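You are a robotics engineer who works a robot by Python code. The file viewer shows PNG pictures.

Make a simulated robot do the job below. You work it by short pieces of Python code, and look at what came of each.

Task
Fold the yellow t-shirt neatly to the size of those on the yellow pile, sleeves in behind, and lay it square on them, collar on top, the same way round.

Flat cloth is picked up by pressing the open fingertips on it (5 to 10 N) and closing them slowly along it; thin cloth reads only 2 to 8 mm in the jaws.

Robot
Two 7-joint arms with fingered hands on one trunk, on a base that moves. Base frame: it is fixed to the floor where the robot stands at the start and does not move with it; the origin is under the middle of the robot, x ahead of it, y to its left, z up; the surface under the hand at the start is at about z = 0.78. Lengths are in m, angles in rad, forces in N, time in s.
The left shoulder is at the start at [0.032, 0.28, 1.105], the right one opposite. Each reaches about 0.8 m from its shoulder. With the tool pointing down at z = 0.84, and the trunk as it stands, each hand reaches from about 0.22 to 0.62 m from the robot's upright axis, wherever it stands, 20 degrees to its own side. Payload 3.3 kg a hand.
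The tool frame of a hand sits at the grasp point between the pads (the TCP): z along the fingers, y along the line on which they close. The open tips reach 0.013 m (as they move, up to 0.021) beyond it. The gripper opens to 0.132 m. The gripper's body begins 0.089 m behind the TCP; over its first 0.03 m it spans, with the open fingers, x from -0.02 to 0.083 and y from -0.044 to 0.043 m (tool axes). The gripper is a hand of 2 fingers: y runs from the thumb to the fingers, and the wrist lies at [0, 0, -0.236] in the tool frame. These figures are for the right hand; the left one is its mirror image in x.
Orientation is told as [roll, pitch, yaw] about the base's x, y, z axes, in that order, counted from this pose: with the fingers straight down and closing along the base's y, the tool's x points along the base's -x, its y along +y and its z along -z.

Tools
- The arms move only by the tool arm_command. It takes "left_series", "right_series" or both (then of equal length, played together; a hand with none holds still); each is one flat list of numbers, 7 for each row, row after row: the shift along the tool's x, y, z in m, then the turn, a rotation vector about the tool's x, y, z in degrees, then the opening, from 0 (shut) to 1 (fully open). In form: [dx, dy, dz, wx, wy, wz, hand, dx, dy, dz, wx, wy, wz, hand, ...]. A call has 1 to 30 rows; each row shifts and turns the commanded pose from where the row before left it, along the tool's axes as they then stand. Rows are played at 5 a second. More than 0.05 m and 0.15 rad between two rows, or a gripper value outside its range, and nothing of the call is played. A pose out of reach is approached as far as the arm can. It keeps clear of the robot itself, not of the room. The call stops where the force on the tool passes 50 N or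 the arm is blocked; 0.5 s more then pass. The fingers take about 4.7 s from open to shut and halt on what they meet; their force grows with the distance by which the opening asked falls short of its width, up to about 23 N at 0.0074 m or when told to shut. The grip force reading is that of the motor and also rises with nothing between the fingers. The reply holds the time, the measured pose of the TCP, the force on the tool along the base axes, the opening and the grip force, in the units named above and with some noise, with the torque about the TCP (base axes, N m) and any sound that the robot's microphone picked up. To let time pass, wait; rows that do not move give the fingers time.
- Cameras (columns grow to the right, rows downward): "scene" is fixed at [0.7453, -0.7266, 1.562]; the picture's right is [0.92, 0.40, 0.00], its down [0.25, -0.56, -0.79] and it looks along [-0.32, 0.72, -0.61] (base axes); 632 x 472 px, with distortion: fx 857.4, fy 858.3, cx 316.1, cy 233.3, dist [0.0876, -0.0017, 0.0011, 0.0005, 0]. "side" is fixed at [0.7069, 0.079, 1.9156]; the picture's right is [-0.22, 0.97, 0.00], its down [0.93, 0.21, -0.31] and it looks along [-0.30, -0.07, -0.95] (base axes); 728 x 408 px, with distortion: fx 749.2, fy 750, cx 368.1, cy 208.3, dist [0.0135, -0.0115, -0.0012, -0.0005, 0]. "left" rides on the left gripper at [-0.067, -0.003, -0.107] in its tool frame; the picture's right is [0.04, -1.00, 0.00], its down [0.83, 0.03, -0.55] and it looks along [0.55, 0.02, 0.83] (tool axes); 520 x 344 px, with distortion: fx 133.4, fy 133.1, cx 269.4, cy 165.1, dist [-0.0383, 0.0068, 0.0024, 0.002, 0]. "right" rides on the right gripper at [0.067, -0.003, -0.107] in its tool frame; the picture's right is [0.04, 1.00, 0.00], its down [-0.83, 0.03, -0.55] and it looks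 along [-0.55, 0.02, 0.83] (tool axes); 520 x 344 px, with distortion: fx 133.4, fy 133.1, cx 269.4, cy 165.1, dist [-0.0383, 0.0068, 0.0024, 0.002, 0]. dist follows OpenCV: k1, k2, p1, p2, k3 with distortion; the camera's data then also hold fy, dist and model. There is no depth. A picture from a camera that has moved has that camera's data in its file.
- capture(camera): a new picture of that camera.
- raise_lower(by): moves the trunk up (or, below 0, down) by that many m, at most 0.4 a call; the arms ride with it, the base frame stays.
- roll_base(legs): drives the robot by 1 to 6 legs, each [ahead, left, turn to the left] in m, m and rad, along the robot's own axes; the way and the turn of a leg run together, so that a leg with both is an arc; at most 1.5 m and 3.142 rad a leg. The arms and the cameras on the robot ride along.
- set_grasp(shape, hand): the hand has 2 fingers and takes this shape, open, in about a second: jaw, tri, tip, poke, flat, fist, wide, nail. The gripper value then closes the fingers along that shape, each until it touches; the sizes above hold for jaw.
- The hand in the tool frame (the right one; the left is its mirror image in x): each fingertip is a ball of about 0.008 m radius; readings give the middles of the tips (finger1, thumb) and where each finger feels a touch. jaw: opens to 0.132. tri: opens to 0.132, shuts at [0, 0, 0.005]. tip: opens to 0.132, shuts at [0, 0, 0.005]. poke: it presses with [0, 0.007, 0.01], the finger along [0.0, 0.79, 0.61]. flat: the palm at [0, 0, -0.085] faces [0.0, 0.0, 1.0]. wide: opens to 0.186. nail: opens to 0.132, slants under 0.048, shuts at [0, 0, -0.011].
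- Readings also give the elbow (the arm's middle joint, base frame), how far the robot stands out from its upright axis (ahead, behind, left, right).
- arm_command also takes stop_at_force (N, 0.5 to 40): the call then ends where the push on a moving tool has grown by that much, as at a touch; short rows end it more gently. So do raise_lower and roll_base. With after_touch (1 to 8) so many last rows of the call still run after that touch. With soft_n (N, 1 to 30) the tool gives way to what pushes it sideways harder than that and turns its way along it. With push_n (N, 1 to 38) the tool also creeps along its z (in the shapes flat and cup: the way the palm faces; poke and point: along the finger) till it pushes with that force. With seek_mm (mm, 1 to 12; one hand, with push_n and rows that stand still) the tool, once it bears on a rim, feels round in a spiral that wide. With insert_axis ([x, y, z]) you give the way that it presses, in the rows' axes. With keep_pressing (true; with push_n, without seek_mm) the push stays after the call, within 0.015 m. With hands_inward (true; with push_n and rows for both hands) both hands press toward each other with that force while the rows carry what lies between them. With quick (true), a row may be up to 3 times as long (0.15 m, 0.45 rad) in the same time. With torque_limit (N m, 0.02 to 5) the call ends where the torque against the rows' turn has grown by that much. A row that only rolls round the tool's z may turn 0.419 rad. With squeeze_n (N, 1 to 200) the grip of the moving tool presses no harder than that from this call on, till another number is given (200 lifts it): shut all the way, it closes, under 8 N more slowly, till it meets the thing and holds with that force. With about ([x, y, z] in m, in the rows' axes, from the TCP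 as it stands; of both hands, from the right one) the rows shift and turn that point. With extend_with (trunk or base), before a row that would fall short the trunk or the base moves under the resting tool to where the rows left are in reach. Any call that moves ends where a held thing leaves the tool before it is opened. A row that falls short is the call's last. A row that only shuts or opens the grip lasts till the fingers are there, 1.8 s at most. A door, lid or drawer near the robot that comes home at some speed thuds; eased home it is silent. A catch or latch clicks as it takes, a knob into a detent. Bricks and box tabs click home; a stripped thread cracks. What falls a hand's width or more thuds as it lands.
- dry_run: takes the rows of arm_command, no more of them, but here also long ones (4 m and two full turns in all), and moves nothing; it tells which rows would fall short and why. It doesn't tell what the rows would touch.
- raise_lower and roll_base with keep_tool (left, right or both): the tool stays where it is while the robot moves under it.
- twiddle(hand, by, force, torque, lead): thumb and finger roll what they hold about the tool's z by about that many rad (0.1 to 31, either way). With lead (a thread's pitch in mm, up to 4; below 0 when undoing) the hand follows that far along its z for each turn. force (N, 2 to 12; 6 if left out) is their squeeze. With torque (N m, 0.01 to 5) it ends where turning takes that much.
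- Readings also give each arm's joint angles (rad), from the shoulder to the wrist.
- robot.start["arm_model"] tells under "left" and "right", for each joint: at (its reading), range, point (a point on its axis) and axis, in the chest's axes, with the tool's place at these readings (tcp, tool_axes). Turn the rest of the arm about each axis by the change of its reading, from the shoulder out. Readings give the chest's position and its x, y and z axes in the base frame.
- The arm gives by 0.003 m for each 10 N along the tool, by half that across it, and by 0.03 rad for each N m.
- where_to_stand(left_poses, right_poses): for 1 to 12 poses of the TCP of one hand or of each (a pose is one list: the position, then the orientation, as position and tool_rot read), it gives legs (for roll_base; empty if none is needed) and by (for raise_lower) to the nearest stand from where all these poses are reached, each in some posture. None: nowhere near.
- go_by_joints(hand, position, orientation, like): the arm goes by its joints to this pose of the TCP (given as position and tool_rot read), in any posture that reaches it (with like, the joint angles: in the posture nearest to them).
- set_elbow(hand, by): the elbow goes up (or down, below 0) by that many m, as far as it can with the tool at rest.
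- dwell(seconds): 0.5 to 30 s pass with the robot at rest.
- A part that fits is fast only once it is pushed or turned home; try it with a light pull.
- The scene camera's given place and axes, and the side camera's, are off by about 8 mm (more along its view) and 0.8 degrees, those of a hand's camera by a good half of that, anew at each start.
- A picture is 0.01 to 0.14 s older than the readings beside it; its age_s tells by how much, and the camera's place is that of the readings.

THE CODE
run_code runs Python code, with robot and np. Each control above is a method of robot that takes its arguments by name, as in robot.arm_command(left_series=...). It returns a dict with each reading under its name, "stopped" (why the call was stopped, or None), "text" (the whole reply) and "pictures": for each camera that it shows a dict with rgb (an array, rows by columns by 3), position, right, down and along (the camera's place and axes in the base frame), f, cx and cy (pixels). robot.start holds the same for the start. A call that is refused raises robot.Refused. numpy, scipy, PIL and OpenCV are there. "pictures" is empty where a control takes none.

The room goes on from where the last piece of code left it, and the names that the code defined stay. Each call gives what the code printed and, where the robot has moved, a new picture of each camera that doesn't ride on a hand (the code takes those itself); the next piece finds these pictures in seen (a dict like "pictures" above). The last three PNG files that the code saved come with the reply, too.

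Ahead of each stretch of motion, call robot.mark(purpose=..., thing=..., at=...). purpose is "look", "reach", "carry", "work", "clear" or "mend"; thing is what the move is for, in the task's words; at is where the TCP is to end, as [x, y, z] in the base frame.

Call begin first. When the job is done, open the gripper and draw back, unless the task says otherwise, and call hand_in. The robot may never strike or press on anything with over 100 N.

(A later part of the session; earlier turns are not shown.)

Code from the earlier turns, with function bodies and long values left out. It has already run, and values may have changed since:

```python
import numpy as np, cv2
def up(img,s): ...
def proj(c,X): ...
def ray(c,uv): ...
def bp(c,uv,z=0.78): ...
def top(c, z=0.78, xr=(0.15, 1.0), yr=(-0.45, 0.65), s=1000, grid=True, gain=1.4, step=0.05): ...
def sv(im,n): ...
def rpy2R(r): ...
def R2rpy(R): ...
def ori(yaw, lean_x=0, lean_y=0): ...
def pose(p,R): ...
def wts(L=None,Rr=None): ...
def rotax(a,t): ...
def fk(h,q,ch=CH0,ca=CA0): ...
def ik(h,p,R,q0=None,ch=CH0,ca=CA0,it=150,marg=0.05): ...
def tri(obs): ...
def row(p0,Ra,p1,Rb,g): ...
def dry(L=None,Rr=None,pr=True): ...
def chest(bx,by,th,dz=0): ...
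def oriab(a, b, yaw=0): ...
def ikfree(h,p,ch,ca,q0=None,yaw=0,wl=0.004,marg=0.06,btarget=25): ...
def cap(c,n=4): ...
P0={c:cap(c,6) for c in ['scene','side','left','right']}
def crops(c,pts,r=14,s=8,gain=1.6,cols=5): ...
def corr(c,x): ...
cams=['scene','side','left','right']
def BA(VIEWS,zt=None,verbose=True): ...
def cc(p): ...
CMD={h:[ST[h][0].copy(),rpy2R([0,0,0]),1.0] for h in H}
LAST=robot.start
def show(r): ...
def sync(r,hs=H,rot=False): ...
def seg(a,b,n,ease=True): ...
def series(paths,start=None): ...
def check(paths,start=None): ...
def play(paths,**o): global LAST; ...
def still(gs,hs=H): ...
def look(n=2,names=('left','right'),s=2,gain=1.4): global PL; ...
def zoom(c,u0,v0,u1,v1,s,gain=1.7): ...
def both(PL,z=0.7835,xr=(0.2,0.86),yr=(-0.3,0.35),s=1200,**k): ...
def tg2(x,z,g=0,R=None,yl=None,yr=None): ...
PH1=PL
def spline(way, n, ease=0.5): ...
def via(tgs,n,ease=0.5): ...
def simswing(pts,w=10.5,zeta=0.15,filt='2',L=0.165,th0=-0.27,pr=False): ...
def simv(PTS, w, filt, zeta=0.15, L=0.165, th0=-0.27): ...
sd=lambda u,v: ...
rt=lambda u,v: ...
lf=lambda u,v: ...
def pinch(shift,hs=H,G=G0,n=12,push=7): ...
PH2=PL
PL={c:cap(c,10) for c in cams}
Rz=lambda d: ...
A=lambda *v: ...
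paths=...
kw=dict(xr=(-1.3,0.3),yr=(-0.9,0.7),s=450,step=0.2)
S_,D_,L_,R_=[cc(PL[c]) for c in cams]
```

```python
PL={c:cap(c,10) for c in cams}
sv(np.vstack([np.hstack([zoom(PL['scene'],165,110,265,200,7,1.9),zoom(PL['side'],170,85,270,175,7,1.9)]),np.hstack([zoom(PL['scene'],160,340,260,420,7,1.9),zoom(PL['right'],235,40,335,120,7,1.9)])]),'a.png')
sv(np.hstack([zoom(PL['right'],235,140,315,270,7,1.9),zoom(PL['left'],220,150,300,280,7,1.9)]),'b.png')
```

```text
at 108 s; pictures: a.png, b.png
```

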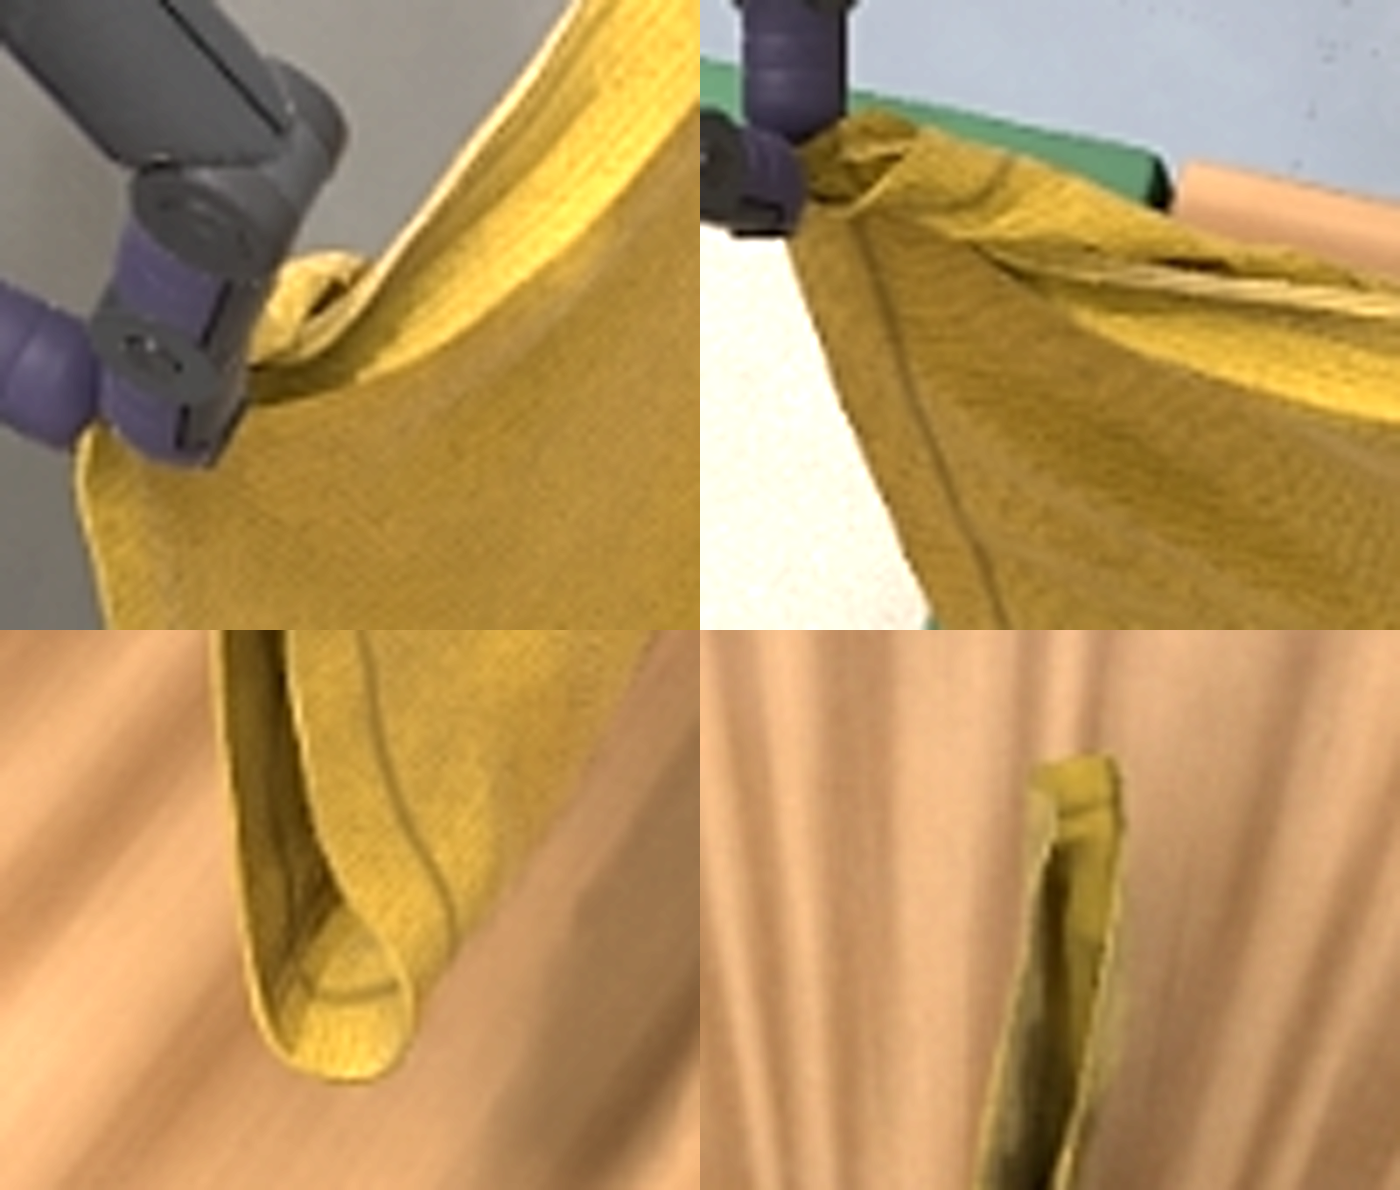

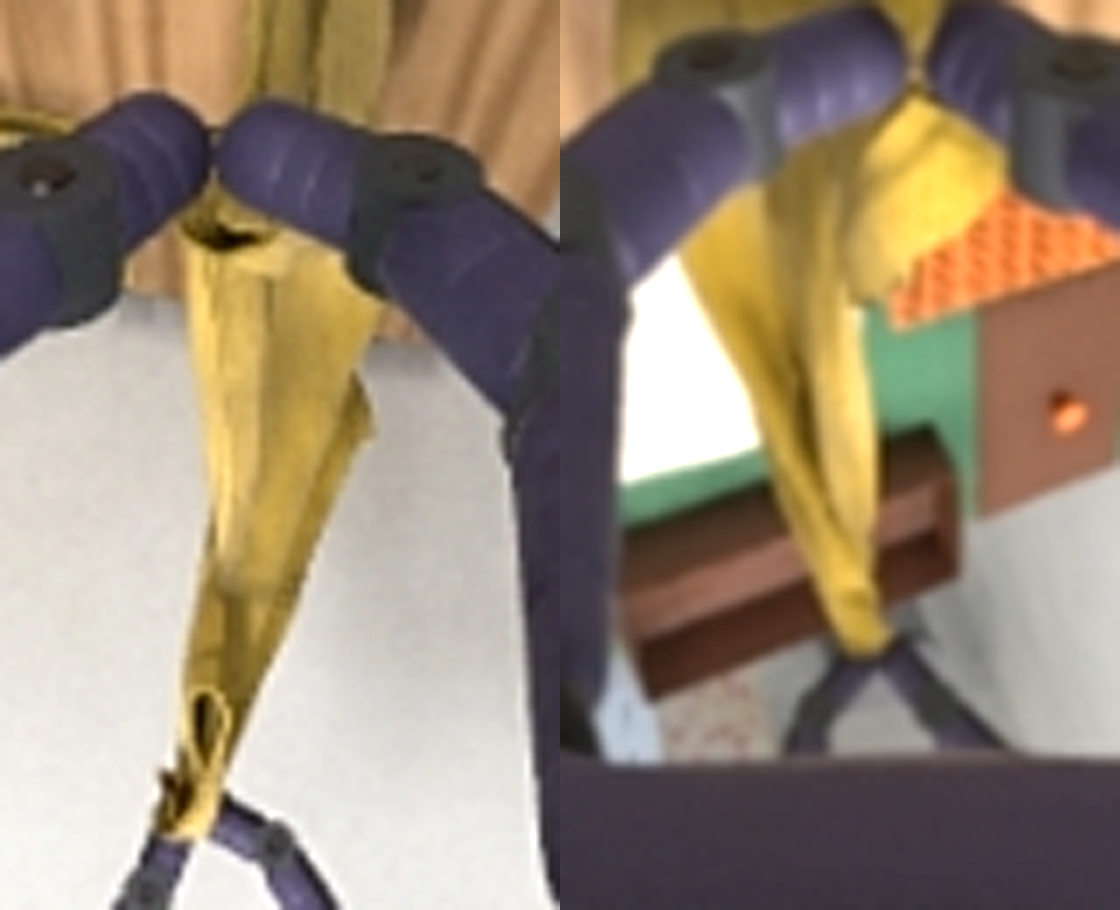

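```python
def roll(legs,**o):
    global LAST
    r=robot.roll_base(legs=legs,**o); LAST=r; sync(r,rot=True); show(r)
    if r['stopped']: print(r['text'])
    return r
robot.mark(purpose='work',thing='yellow t-shirt: draw it over the table edge and lay it flat, face down',at=[0.16,0.095,1.226])
r=roll([[-0.23,0,0]])
look(4)
sv(zoom(PL['scene'],0,0,400,472,2.5),'b.png')
```

```text
stopped None clock 110.1
left [0.1637 0.0941 1.2237] [-0.381 -0.005  1.569] F [0.1, 0.0, -0.2] gap 0.0086 grip 22.6 tips [[-0.0006, 0.0078, 0.0031], [-0.0007, -0.0091, 0.0034]]
    q [2.96, -0.241, -2.337, 1.004, -1.461, 1.276, -0.665] elbow [-0.113, 0.191, 1.371] cmd err [0. 0. 0.]
right [ 0.1641 -0.2138  1.1548] [-0.209 -0.349  1.6  ] F [-0.6, 0.3, -0.6] gap 0.005 grip 11.0 tips [[0.0003, 0.0064, 0.003], [0.0002, -0.009, 0.0041]]
    q [2.773, 0.555, -2.042, 1.555, -1.312, 0.965, -0.463] elbow [-0.079, -0.412, 1.338] cmd err [0. 0. 0.]
[-0.2282, -0.0001, -0.001] [-0.2133, -0.0013, 1.1063] [0.44, 0.28, 0.34, 0.49]
at 113 s; pictures: scene, side, a.png, b.png
```

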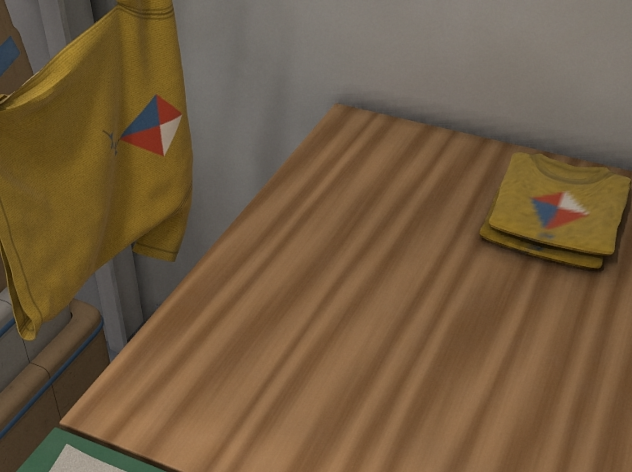

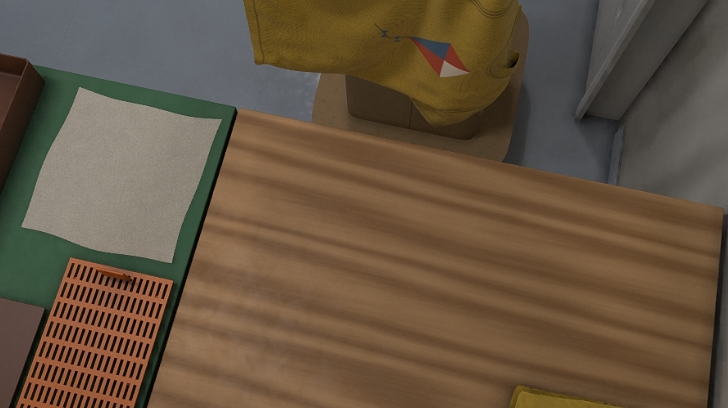

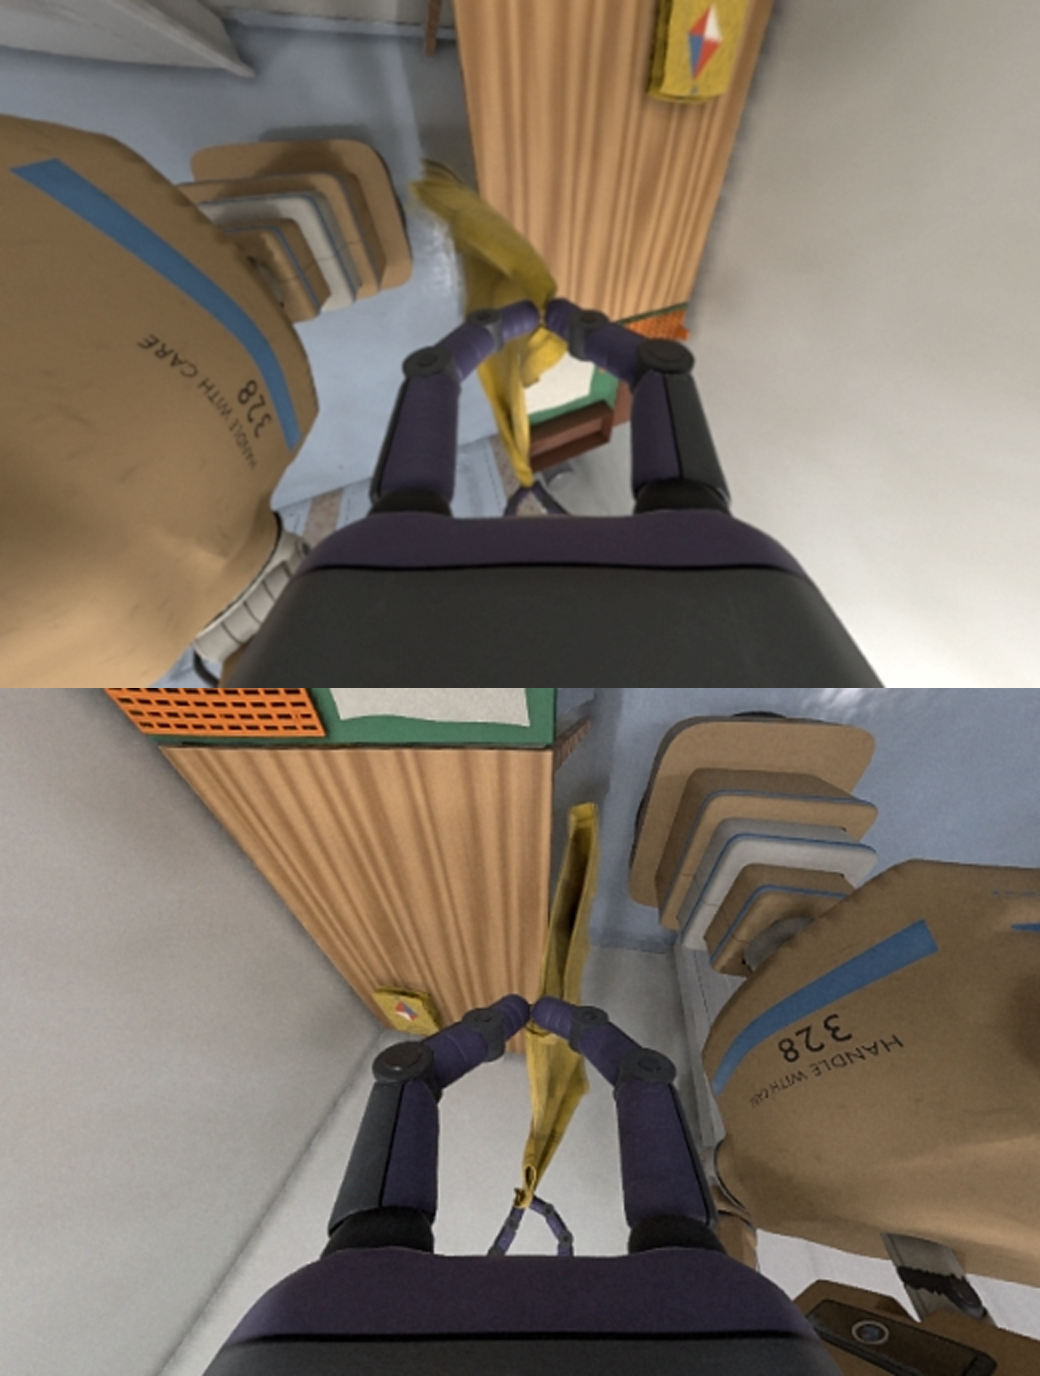

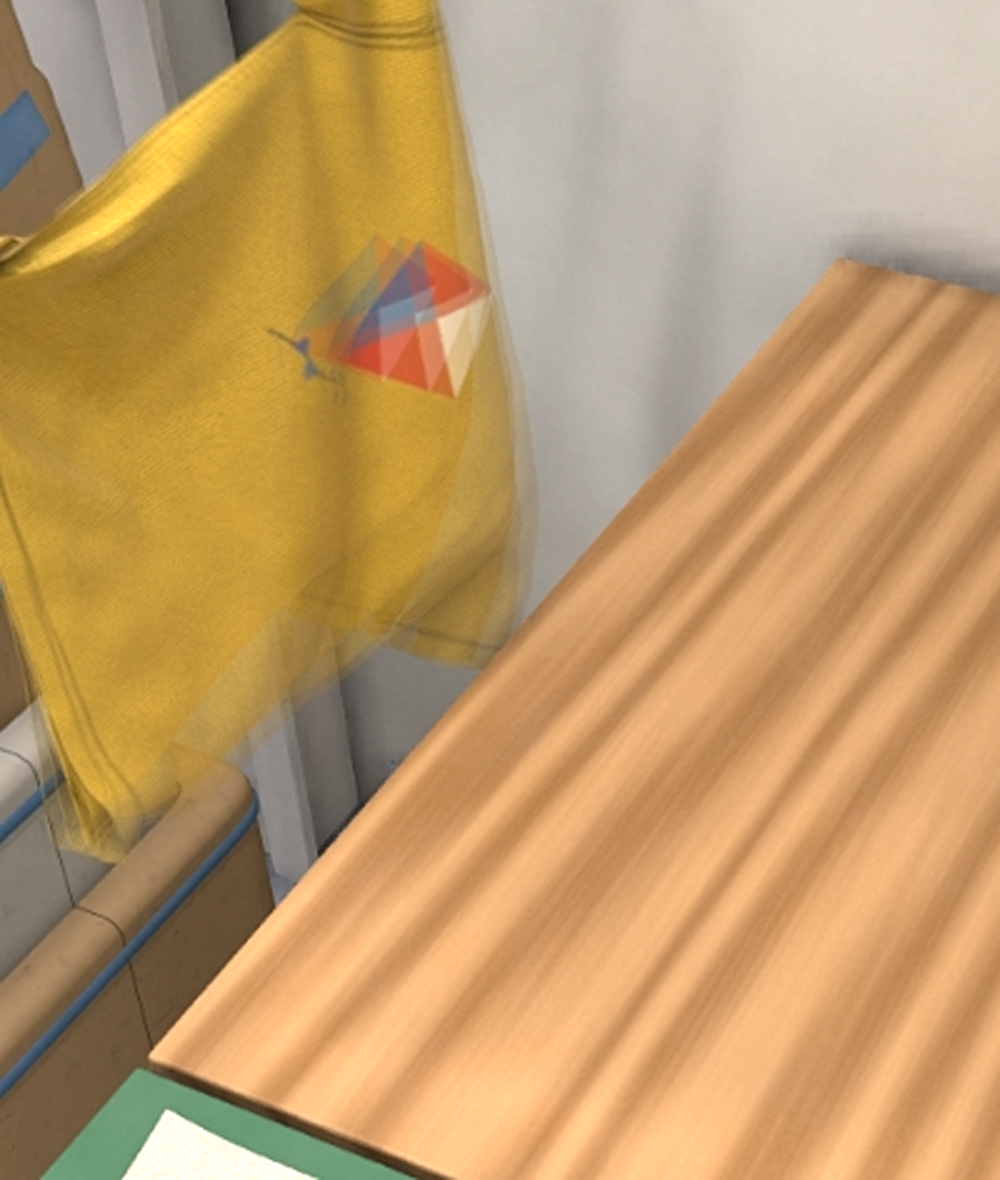

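```python
paths={'left':spline([CMD['left'],[A(0.19,0.097,1.09),ori(90,18),0],[A(0.315,0.101,0.98),ori(90,20),0]],18),
       'right':spline([CMD['right'],[A(0.18,-0.217,1.01),ori(90,10,18),0],[A(0.26,-0.22,0.905),ori(90,10,15),0]],18)}
if check(paths):
    r=play(paths)
    r=roll([[0.228,0,0]])
    look(3)
    sv(both(PL),'b.png')
```

```text
left_series 18 max step 0.0199 0.01
right_series 18 max step 0.0181 0.008
every row is in reach
stopped None clock 118.6
left [0.3126 0.1014 0.9811] [-0.354 -0.002  1.573] F [-0.2, -0.6, -0.6] gap 0.0086 grip 22.6 tips [[-0.0006, 0.0078, 0.0031], [-0.0007, -0.0091, 0.0034]]
    q [2.295, -0.056, -2.175, 1.19, -1.093, 0.51, -0.293] elbow [0.04, 0.24, 1.272] cmd err [-2.4  0.4  1.1]
right [ 0.2585 -0.2202  0.9061] [-0.183 -0.264  1.597] F [-0.4, 0.7, 0.0] gap 0.005 grip 10.2 tips [[0.0003, 0.0064, 0.003], [0.0002, -0.009, 0.0041]]
    q [2.175, 0.574, -2.122, 1.627, -0.962, 0.41, -0.447] elbow [0.029, -0.418, 1.227] cmd err [-1.5 -0.2  1.1]
[-0.2279, 0.0, -0.001] [-0.2128, -0.001, 1.1063] [0.58, 0.28, 0.34, 0.49]
stopped None clock 121.4
left [0.54   0.1019 0.9808] [-0.354 -0.002  1.574] F [0.0, -0.1, -0.3] gap 0.0086 grip 22.5 tips [[-0.0006, 0.0078, 0.0031], [-0.0007, -0.0091, 0.0034]]
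    q [2.295, -0.056, -2.175, 1.19, -1.093, 0.51, -0.291] elbow [0.267, 0.24, 1.272] cmd err [0. 0. 0.]
right [ 0.486  -0.2195  0.9061] [-0.183 -0.264  1.599] F [-0.2, 0.4, -0.2] gap 0.005 grip 10.6 tips [[0.0003, 0.0064, 0.003], [0.0002, -0.009, 0.0041]]
    q [2.175, 0.574, -2.121, 1.627, -0.962, 0.41, -0.445] elbow [0.257, -0.418, 1.228] cmd err [0. 0. 0.]
[-0.0055, -0.0021, -0.001] [0.0148, -0.0013, 1.1063] [0.58, 0.28, 0.34, 0.49]
at 122 s; pictures: scene, side, a.png, b.png
```

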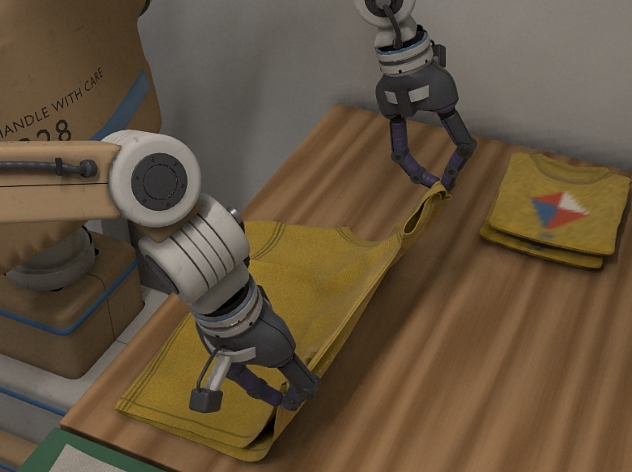

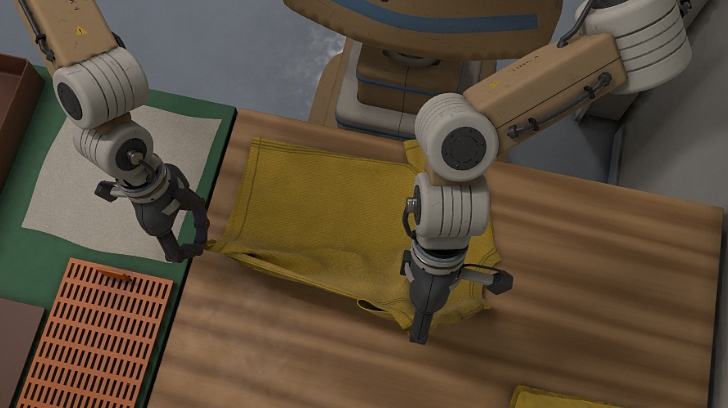

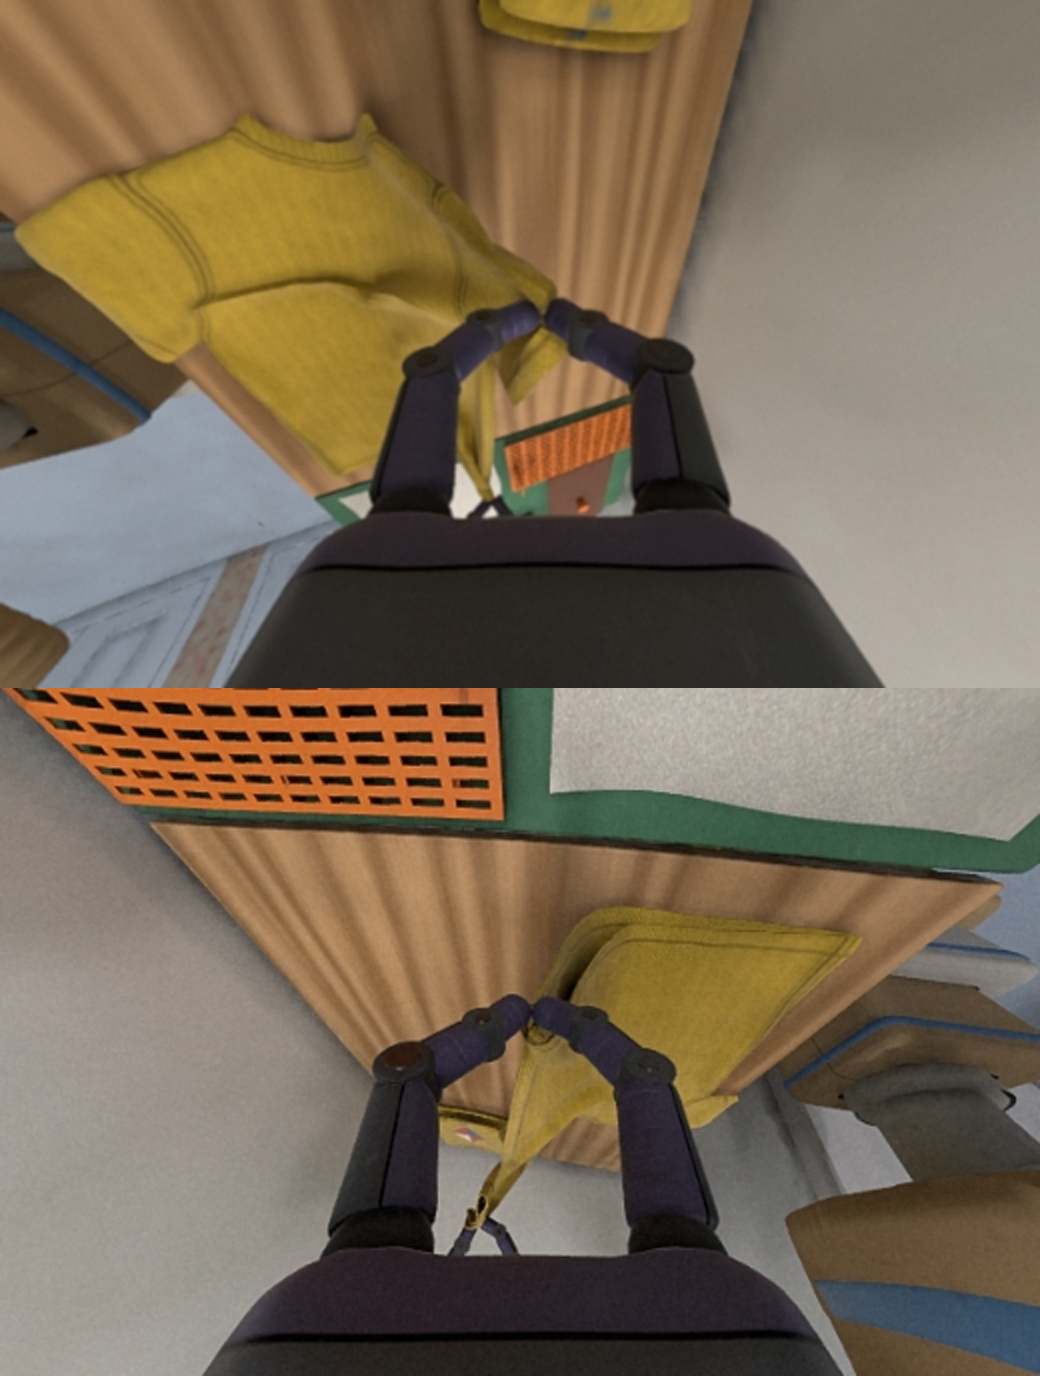

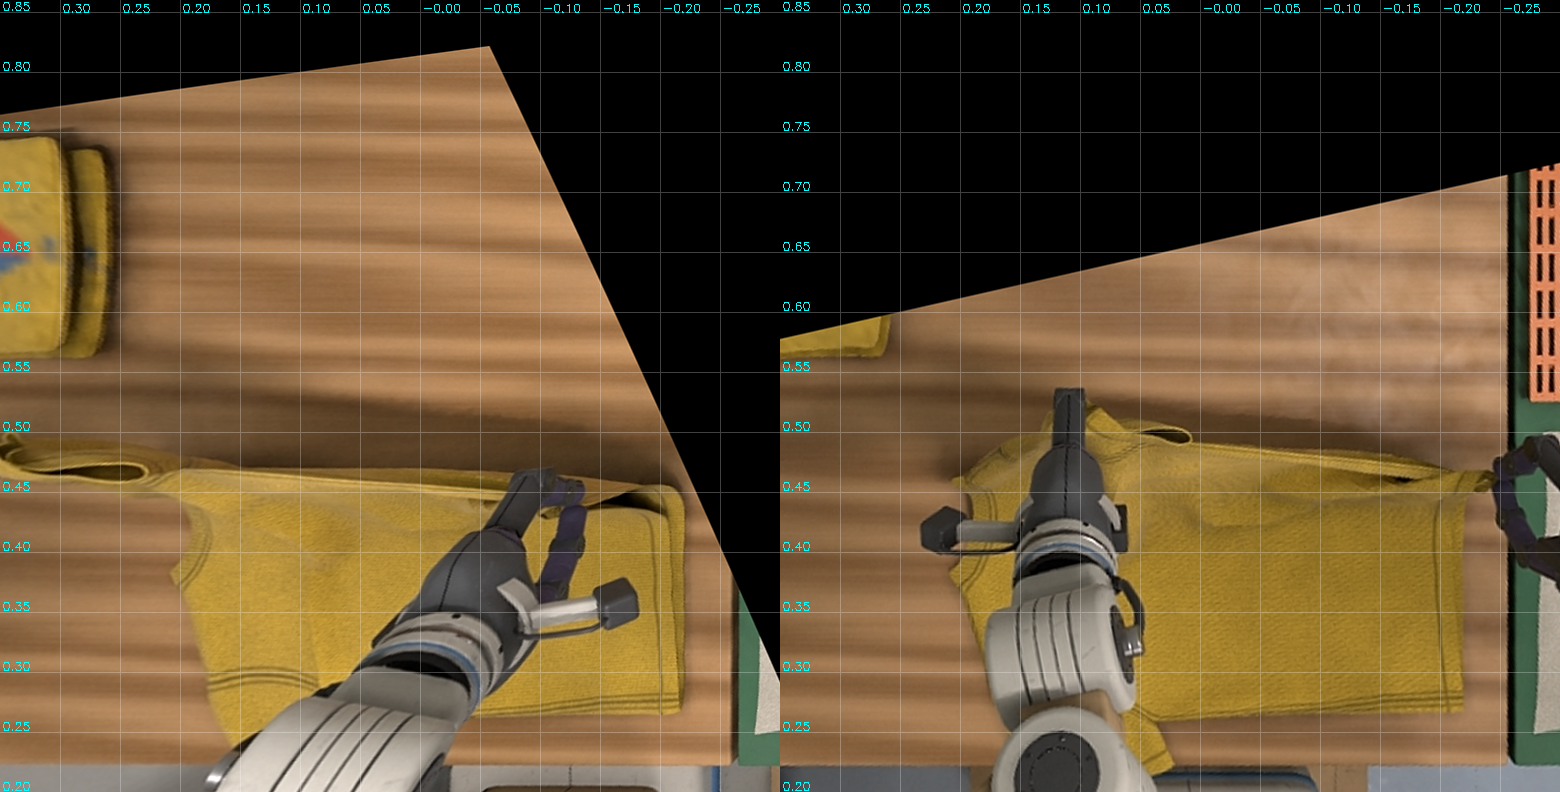

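```python
paths={'left':spline([CMD['left'],[A(0.63,0.108,0.915),ori(90,33),0],[A(0.715,0.113,0.862),ori(90,47),0]],14),
       'right':spline([CMD['right'],[A(0.565,-0.221,0.84),ori(90,16,12),0],[A(0.635,-0.222,0.803),ori(90,22,8),0]],14)}
if check(paths):
    r=play(paths)
    look(4)
    sv(both(PL),'b.png')
    sv(np.hstack([zoom(PL['right'],185,85,345,235,4.5),zoom(PL['side'],150,280,310,408,4.5)[:,:].copy() if False else cv2.copyMakeBorder(zoom(PL['side'],150,280,310,408,4.5),0,675-576,0,0,0)]),'c.png')
```

```text
left_series 14 max step 0.0188 0.045
right_series 14 max step 0.0161 0.025
every row is in reach
stopped None clock 125.8
left [0.7166 0.1117 0.8617] [-0.824  0.     1.571] F [-0.3, -0.5, 0.0] gap 0.0086 grip 23.2 tips [[-0.0006, 0.0078, 0.0031], [-0.0007, -0.0091, 0.0034]]
    q [1.684, -0.173, -2.154, 0.506, -0.728, -0.077, -0.691] elbow [0.313, 0.207, 1.106] cmd err [ 1.6 -1.3 -0.3]
right [ 0.6348 -0.2219  0.8025] [-0.386 -0.134  1.6  ] F [-0.3, 0.8, -0.2] gap 0.0047 grip 10.7 tips [[0.0003, 0.0064, 0.003], [0.0002, -0.009, 0.0041]]
    q [1.773, 0.199, -2.213, 0.831, -0.777, 0.337, -0.716] elbow [0.319, -0.316, 1.131] cmd err [-0.2  0.1 -0.5]
[-0.0056, -0.0021, -0.001] [0.0155, -0.0009, 1.1061] [0.74, 0.28, 0.34, 0.39]
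at 126 s; pictures: scene, side, a.png, b.png, c.png
```

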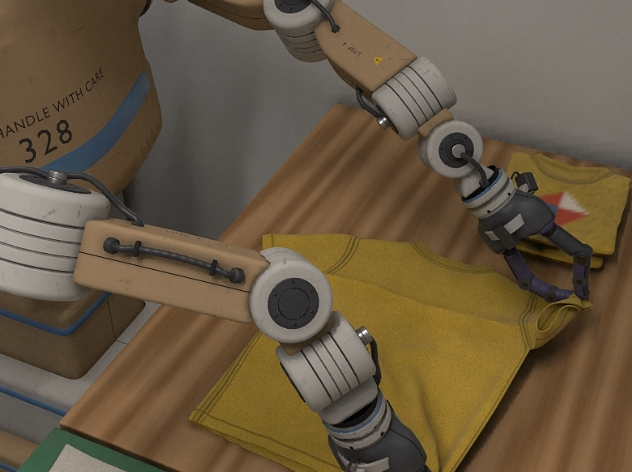

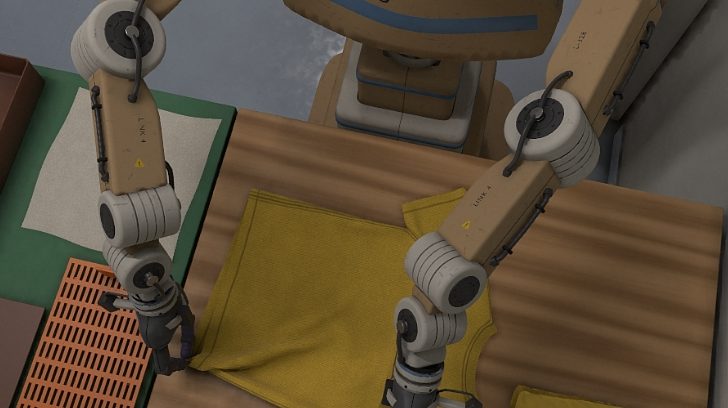

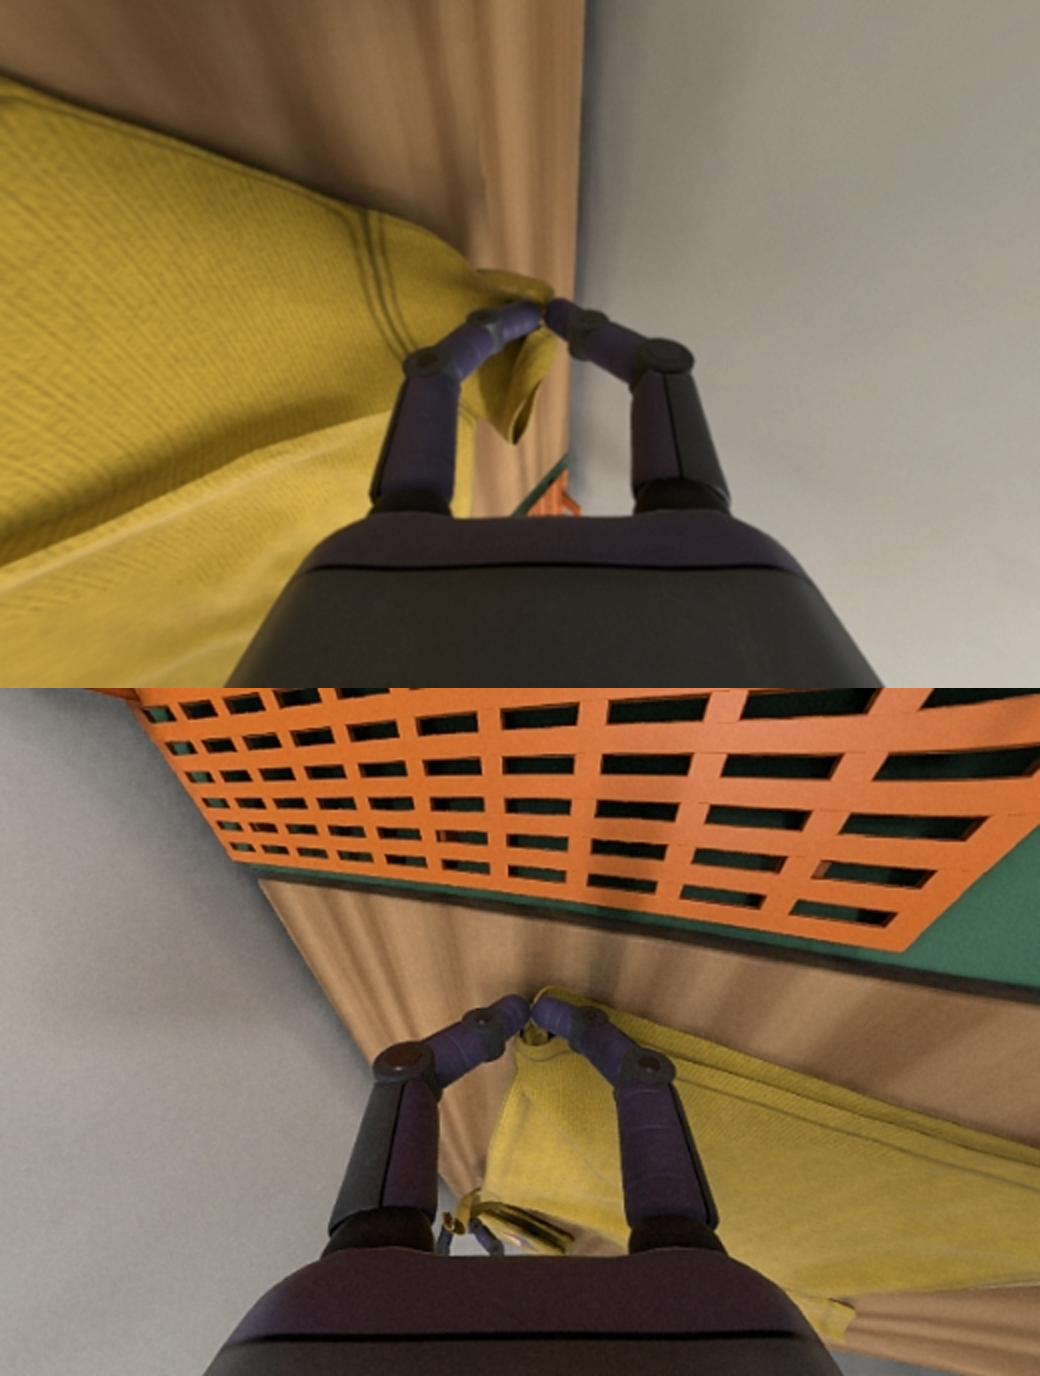

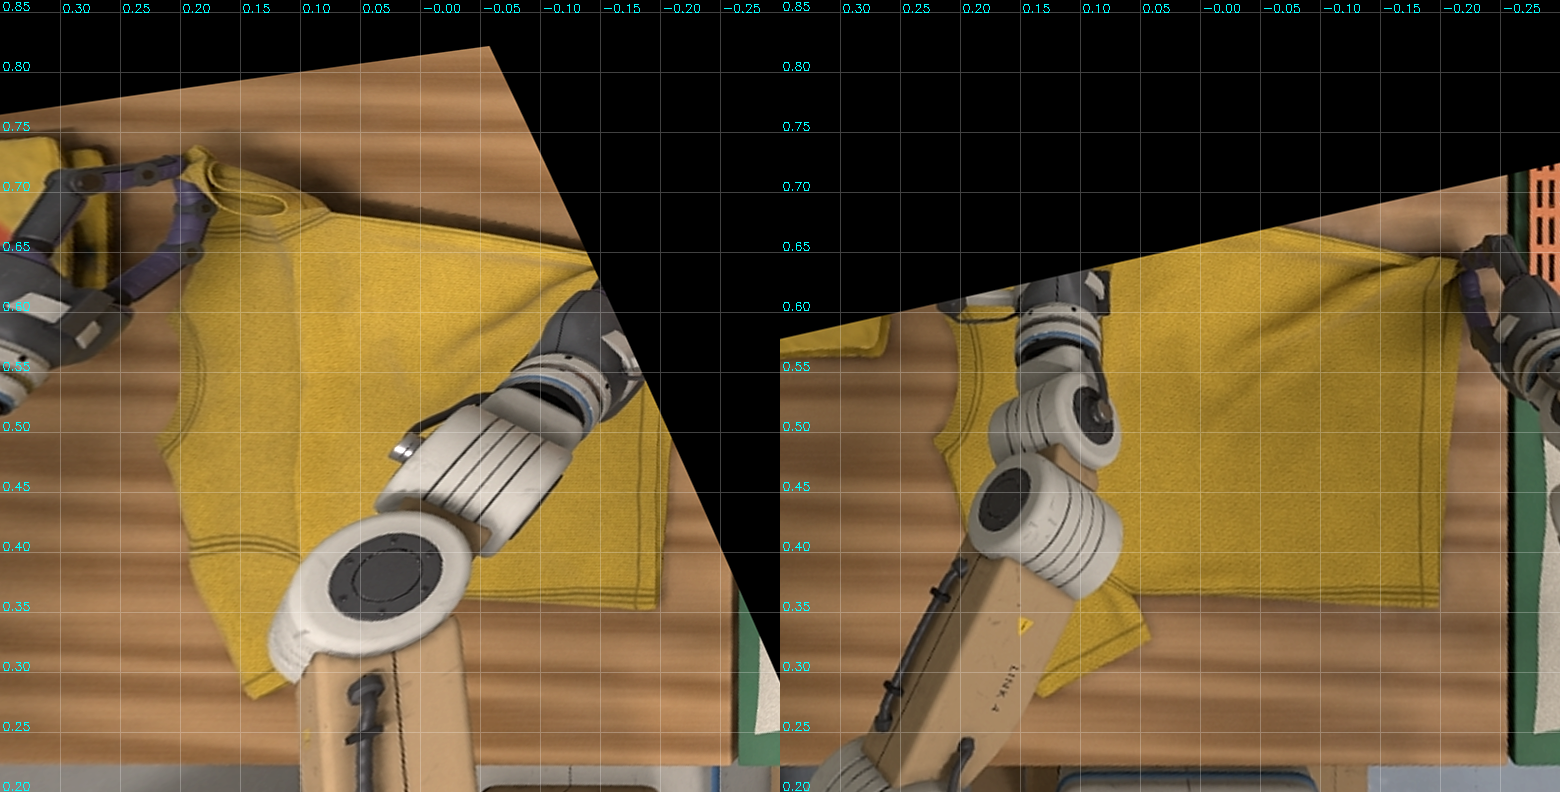

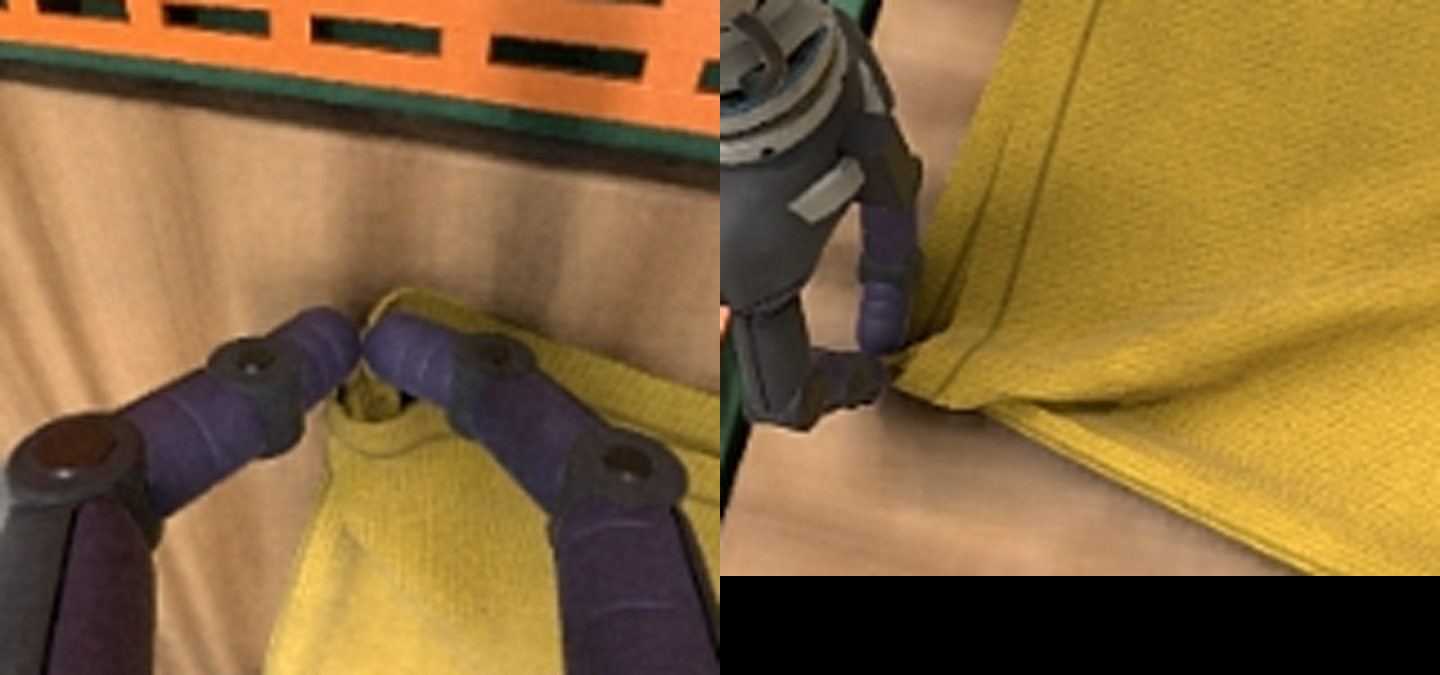

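```python
sync(LAST)
robot.mark(purpose='reach',thing='yellow t-shirt: far hem corner',at=[0.655,-0.205,0.80])
p,Rr,_=CMD['right']; Rr=ori(90,22,8)
paths={'right':[[p+[dx,dy,dz],Rr,g] for dx,dy,dz,g in ((0,0,0,0.06),(0,0,0,0.12),(0,-0.001,0.003,0.18),(0,-0.003,0.01,0.23),(0,-0.003,0.02,0.27),(0,-0.001,0.03,0.27))]}
if check(paths):
    r=play(paths)
    look(6)
    kw=dict(xr=(0.54,0.74),yr=(-0.26,-0.10),s=3200,step=0.02)
    sv(np.hstack([top(cc(PL['scene']),0.783,**kw),top(cc(PL['right']),0.783,**kw),top(cc(PL['side']),0.783,**kw)]),'b.png')
    sv(zoom(PL['right'],200,120,400,260,6),'c.png')
```

```text
right_series 6 max step 0.0102 0.0
every row is in reach
stopped None clock 127.7
left [0.7166 0.1119 0.8617] [-0.824  0.     1.571] F [-0.1, -0.2, 0.0] gap 0.0086 grip 22.9 tips [[-0.0006, 0.0078, 0.0031], [-0.0007, -0.0091, 0.0034]]
    q [1.684, -0.173, -2.154, 0.504, -0.728, -0.077, -0.691] elbow [0.313, 0.207, 1.106] cmd err [0.  0.2 0. ]
right [ 0.634  -0.223   0.8334] [-0.386 -0.134  1.599] F [-0.4, 0.5, -0.3] gap 0.0364 grip 0.0 tips [[-0.0005, 0.0262, 0.005], [-0.0001, -0.0263, 0.0054]]
    q [1.841, 0.213, -2.201, 0.866, -0.827, 0.36, -0.716] elbow [0.316, -0.319, 1.151] cmd err [-0.8 -0.1  0.9]
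[-0.0056, -0.0021, -0.001] [0.0154, -0.001, 1.1061] [0.74, 0.28, 0.34, 0.4]
at 128 s; pictures: scene, side, a.png, b.png, c.png
```

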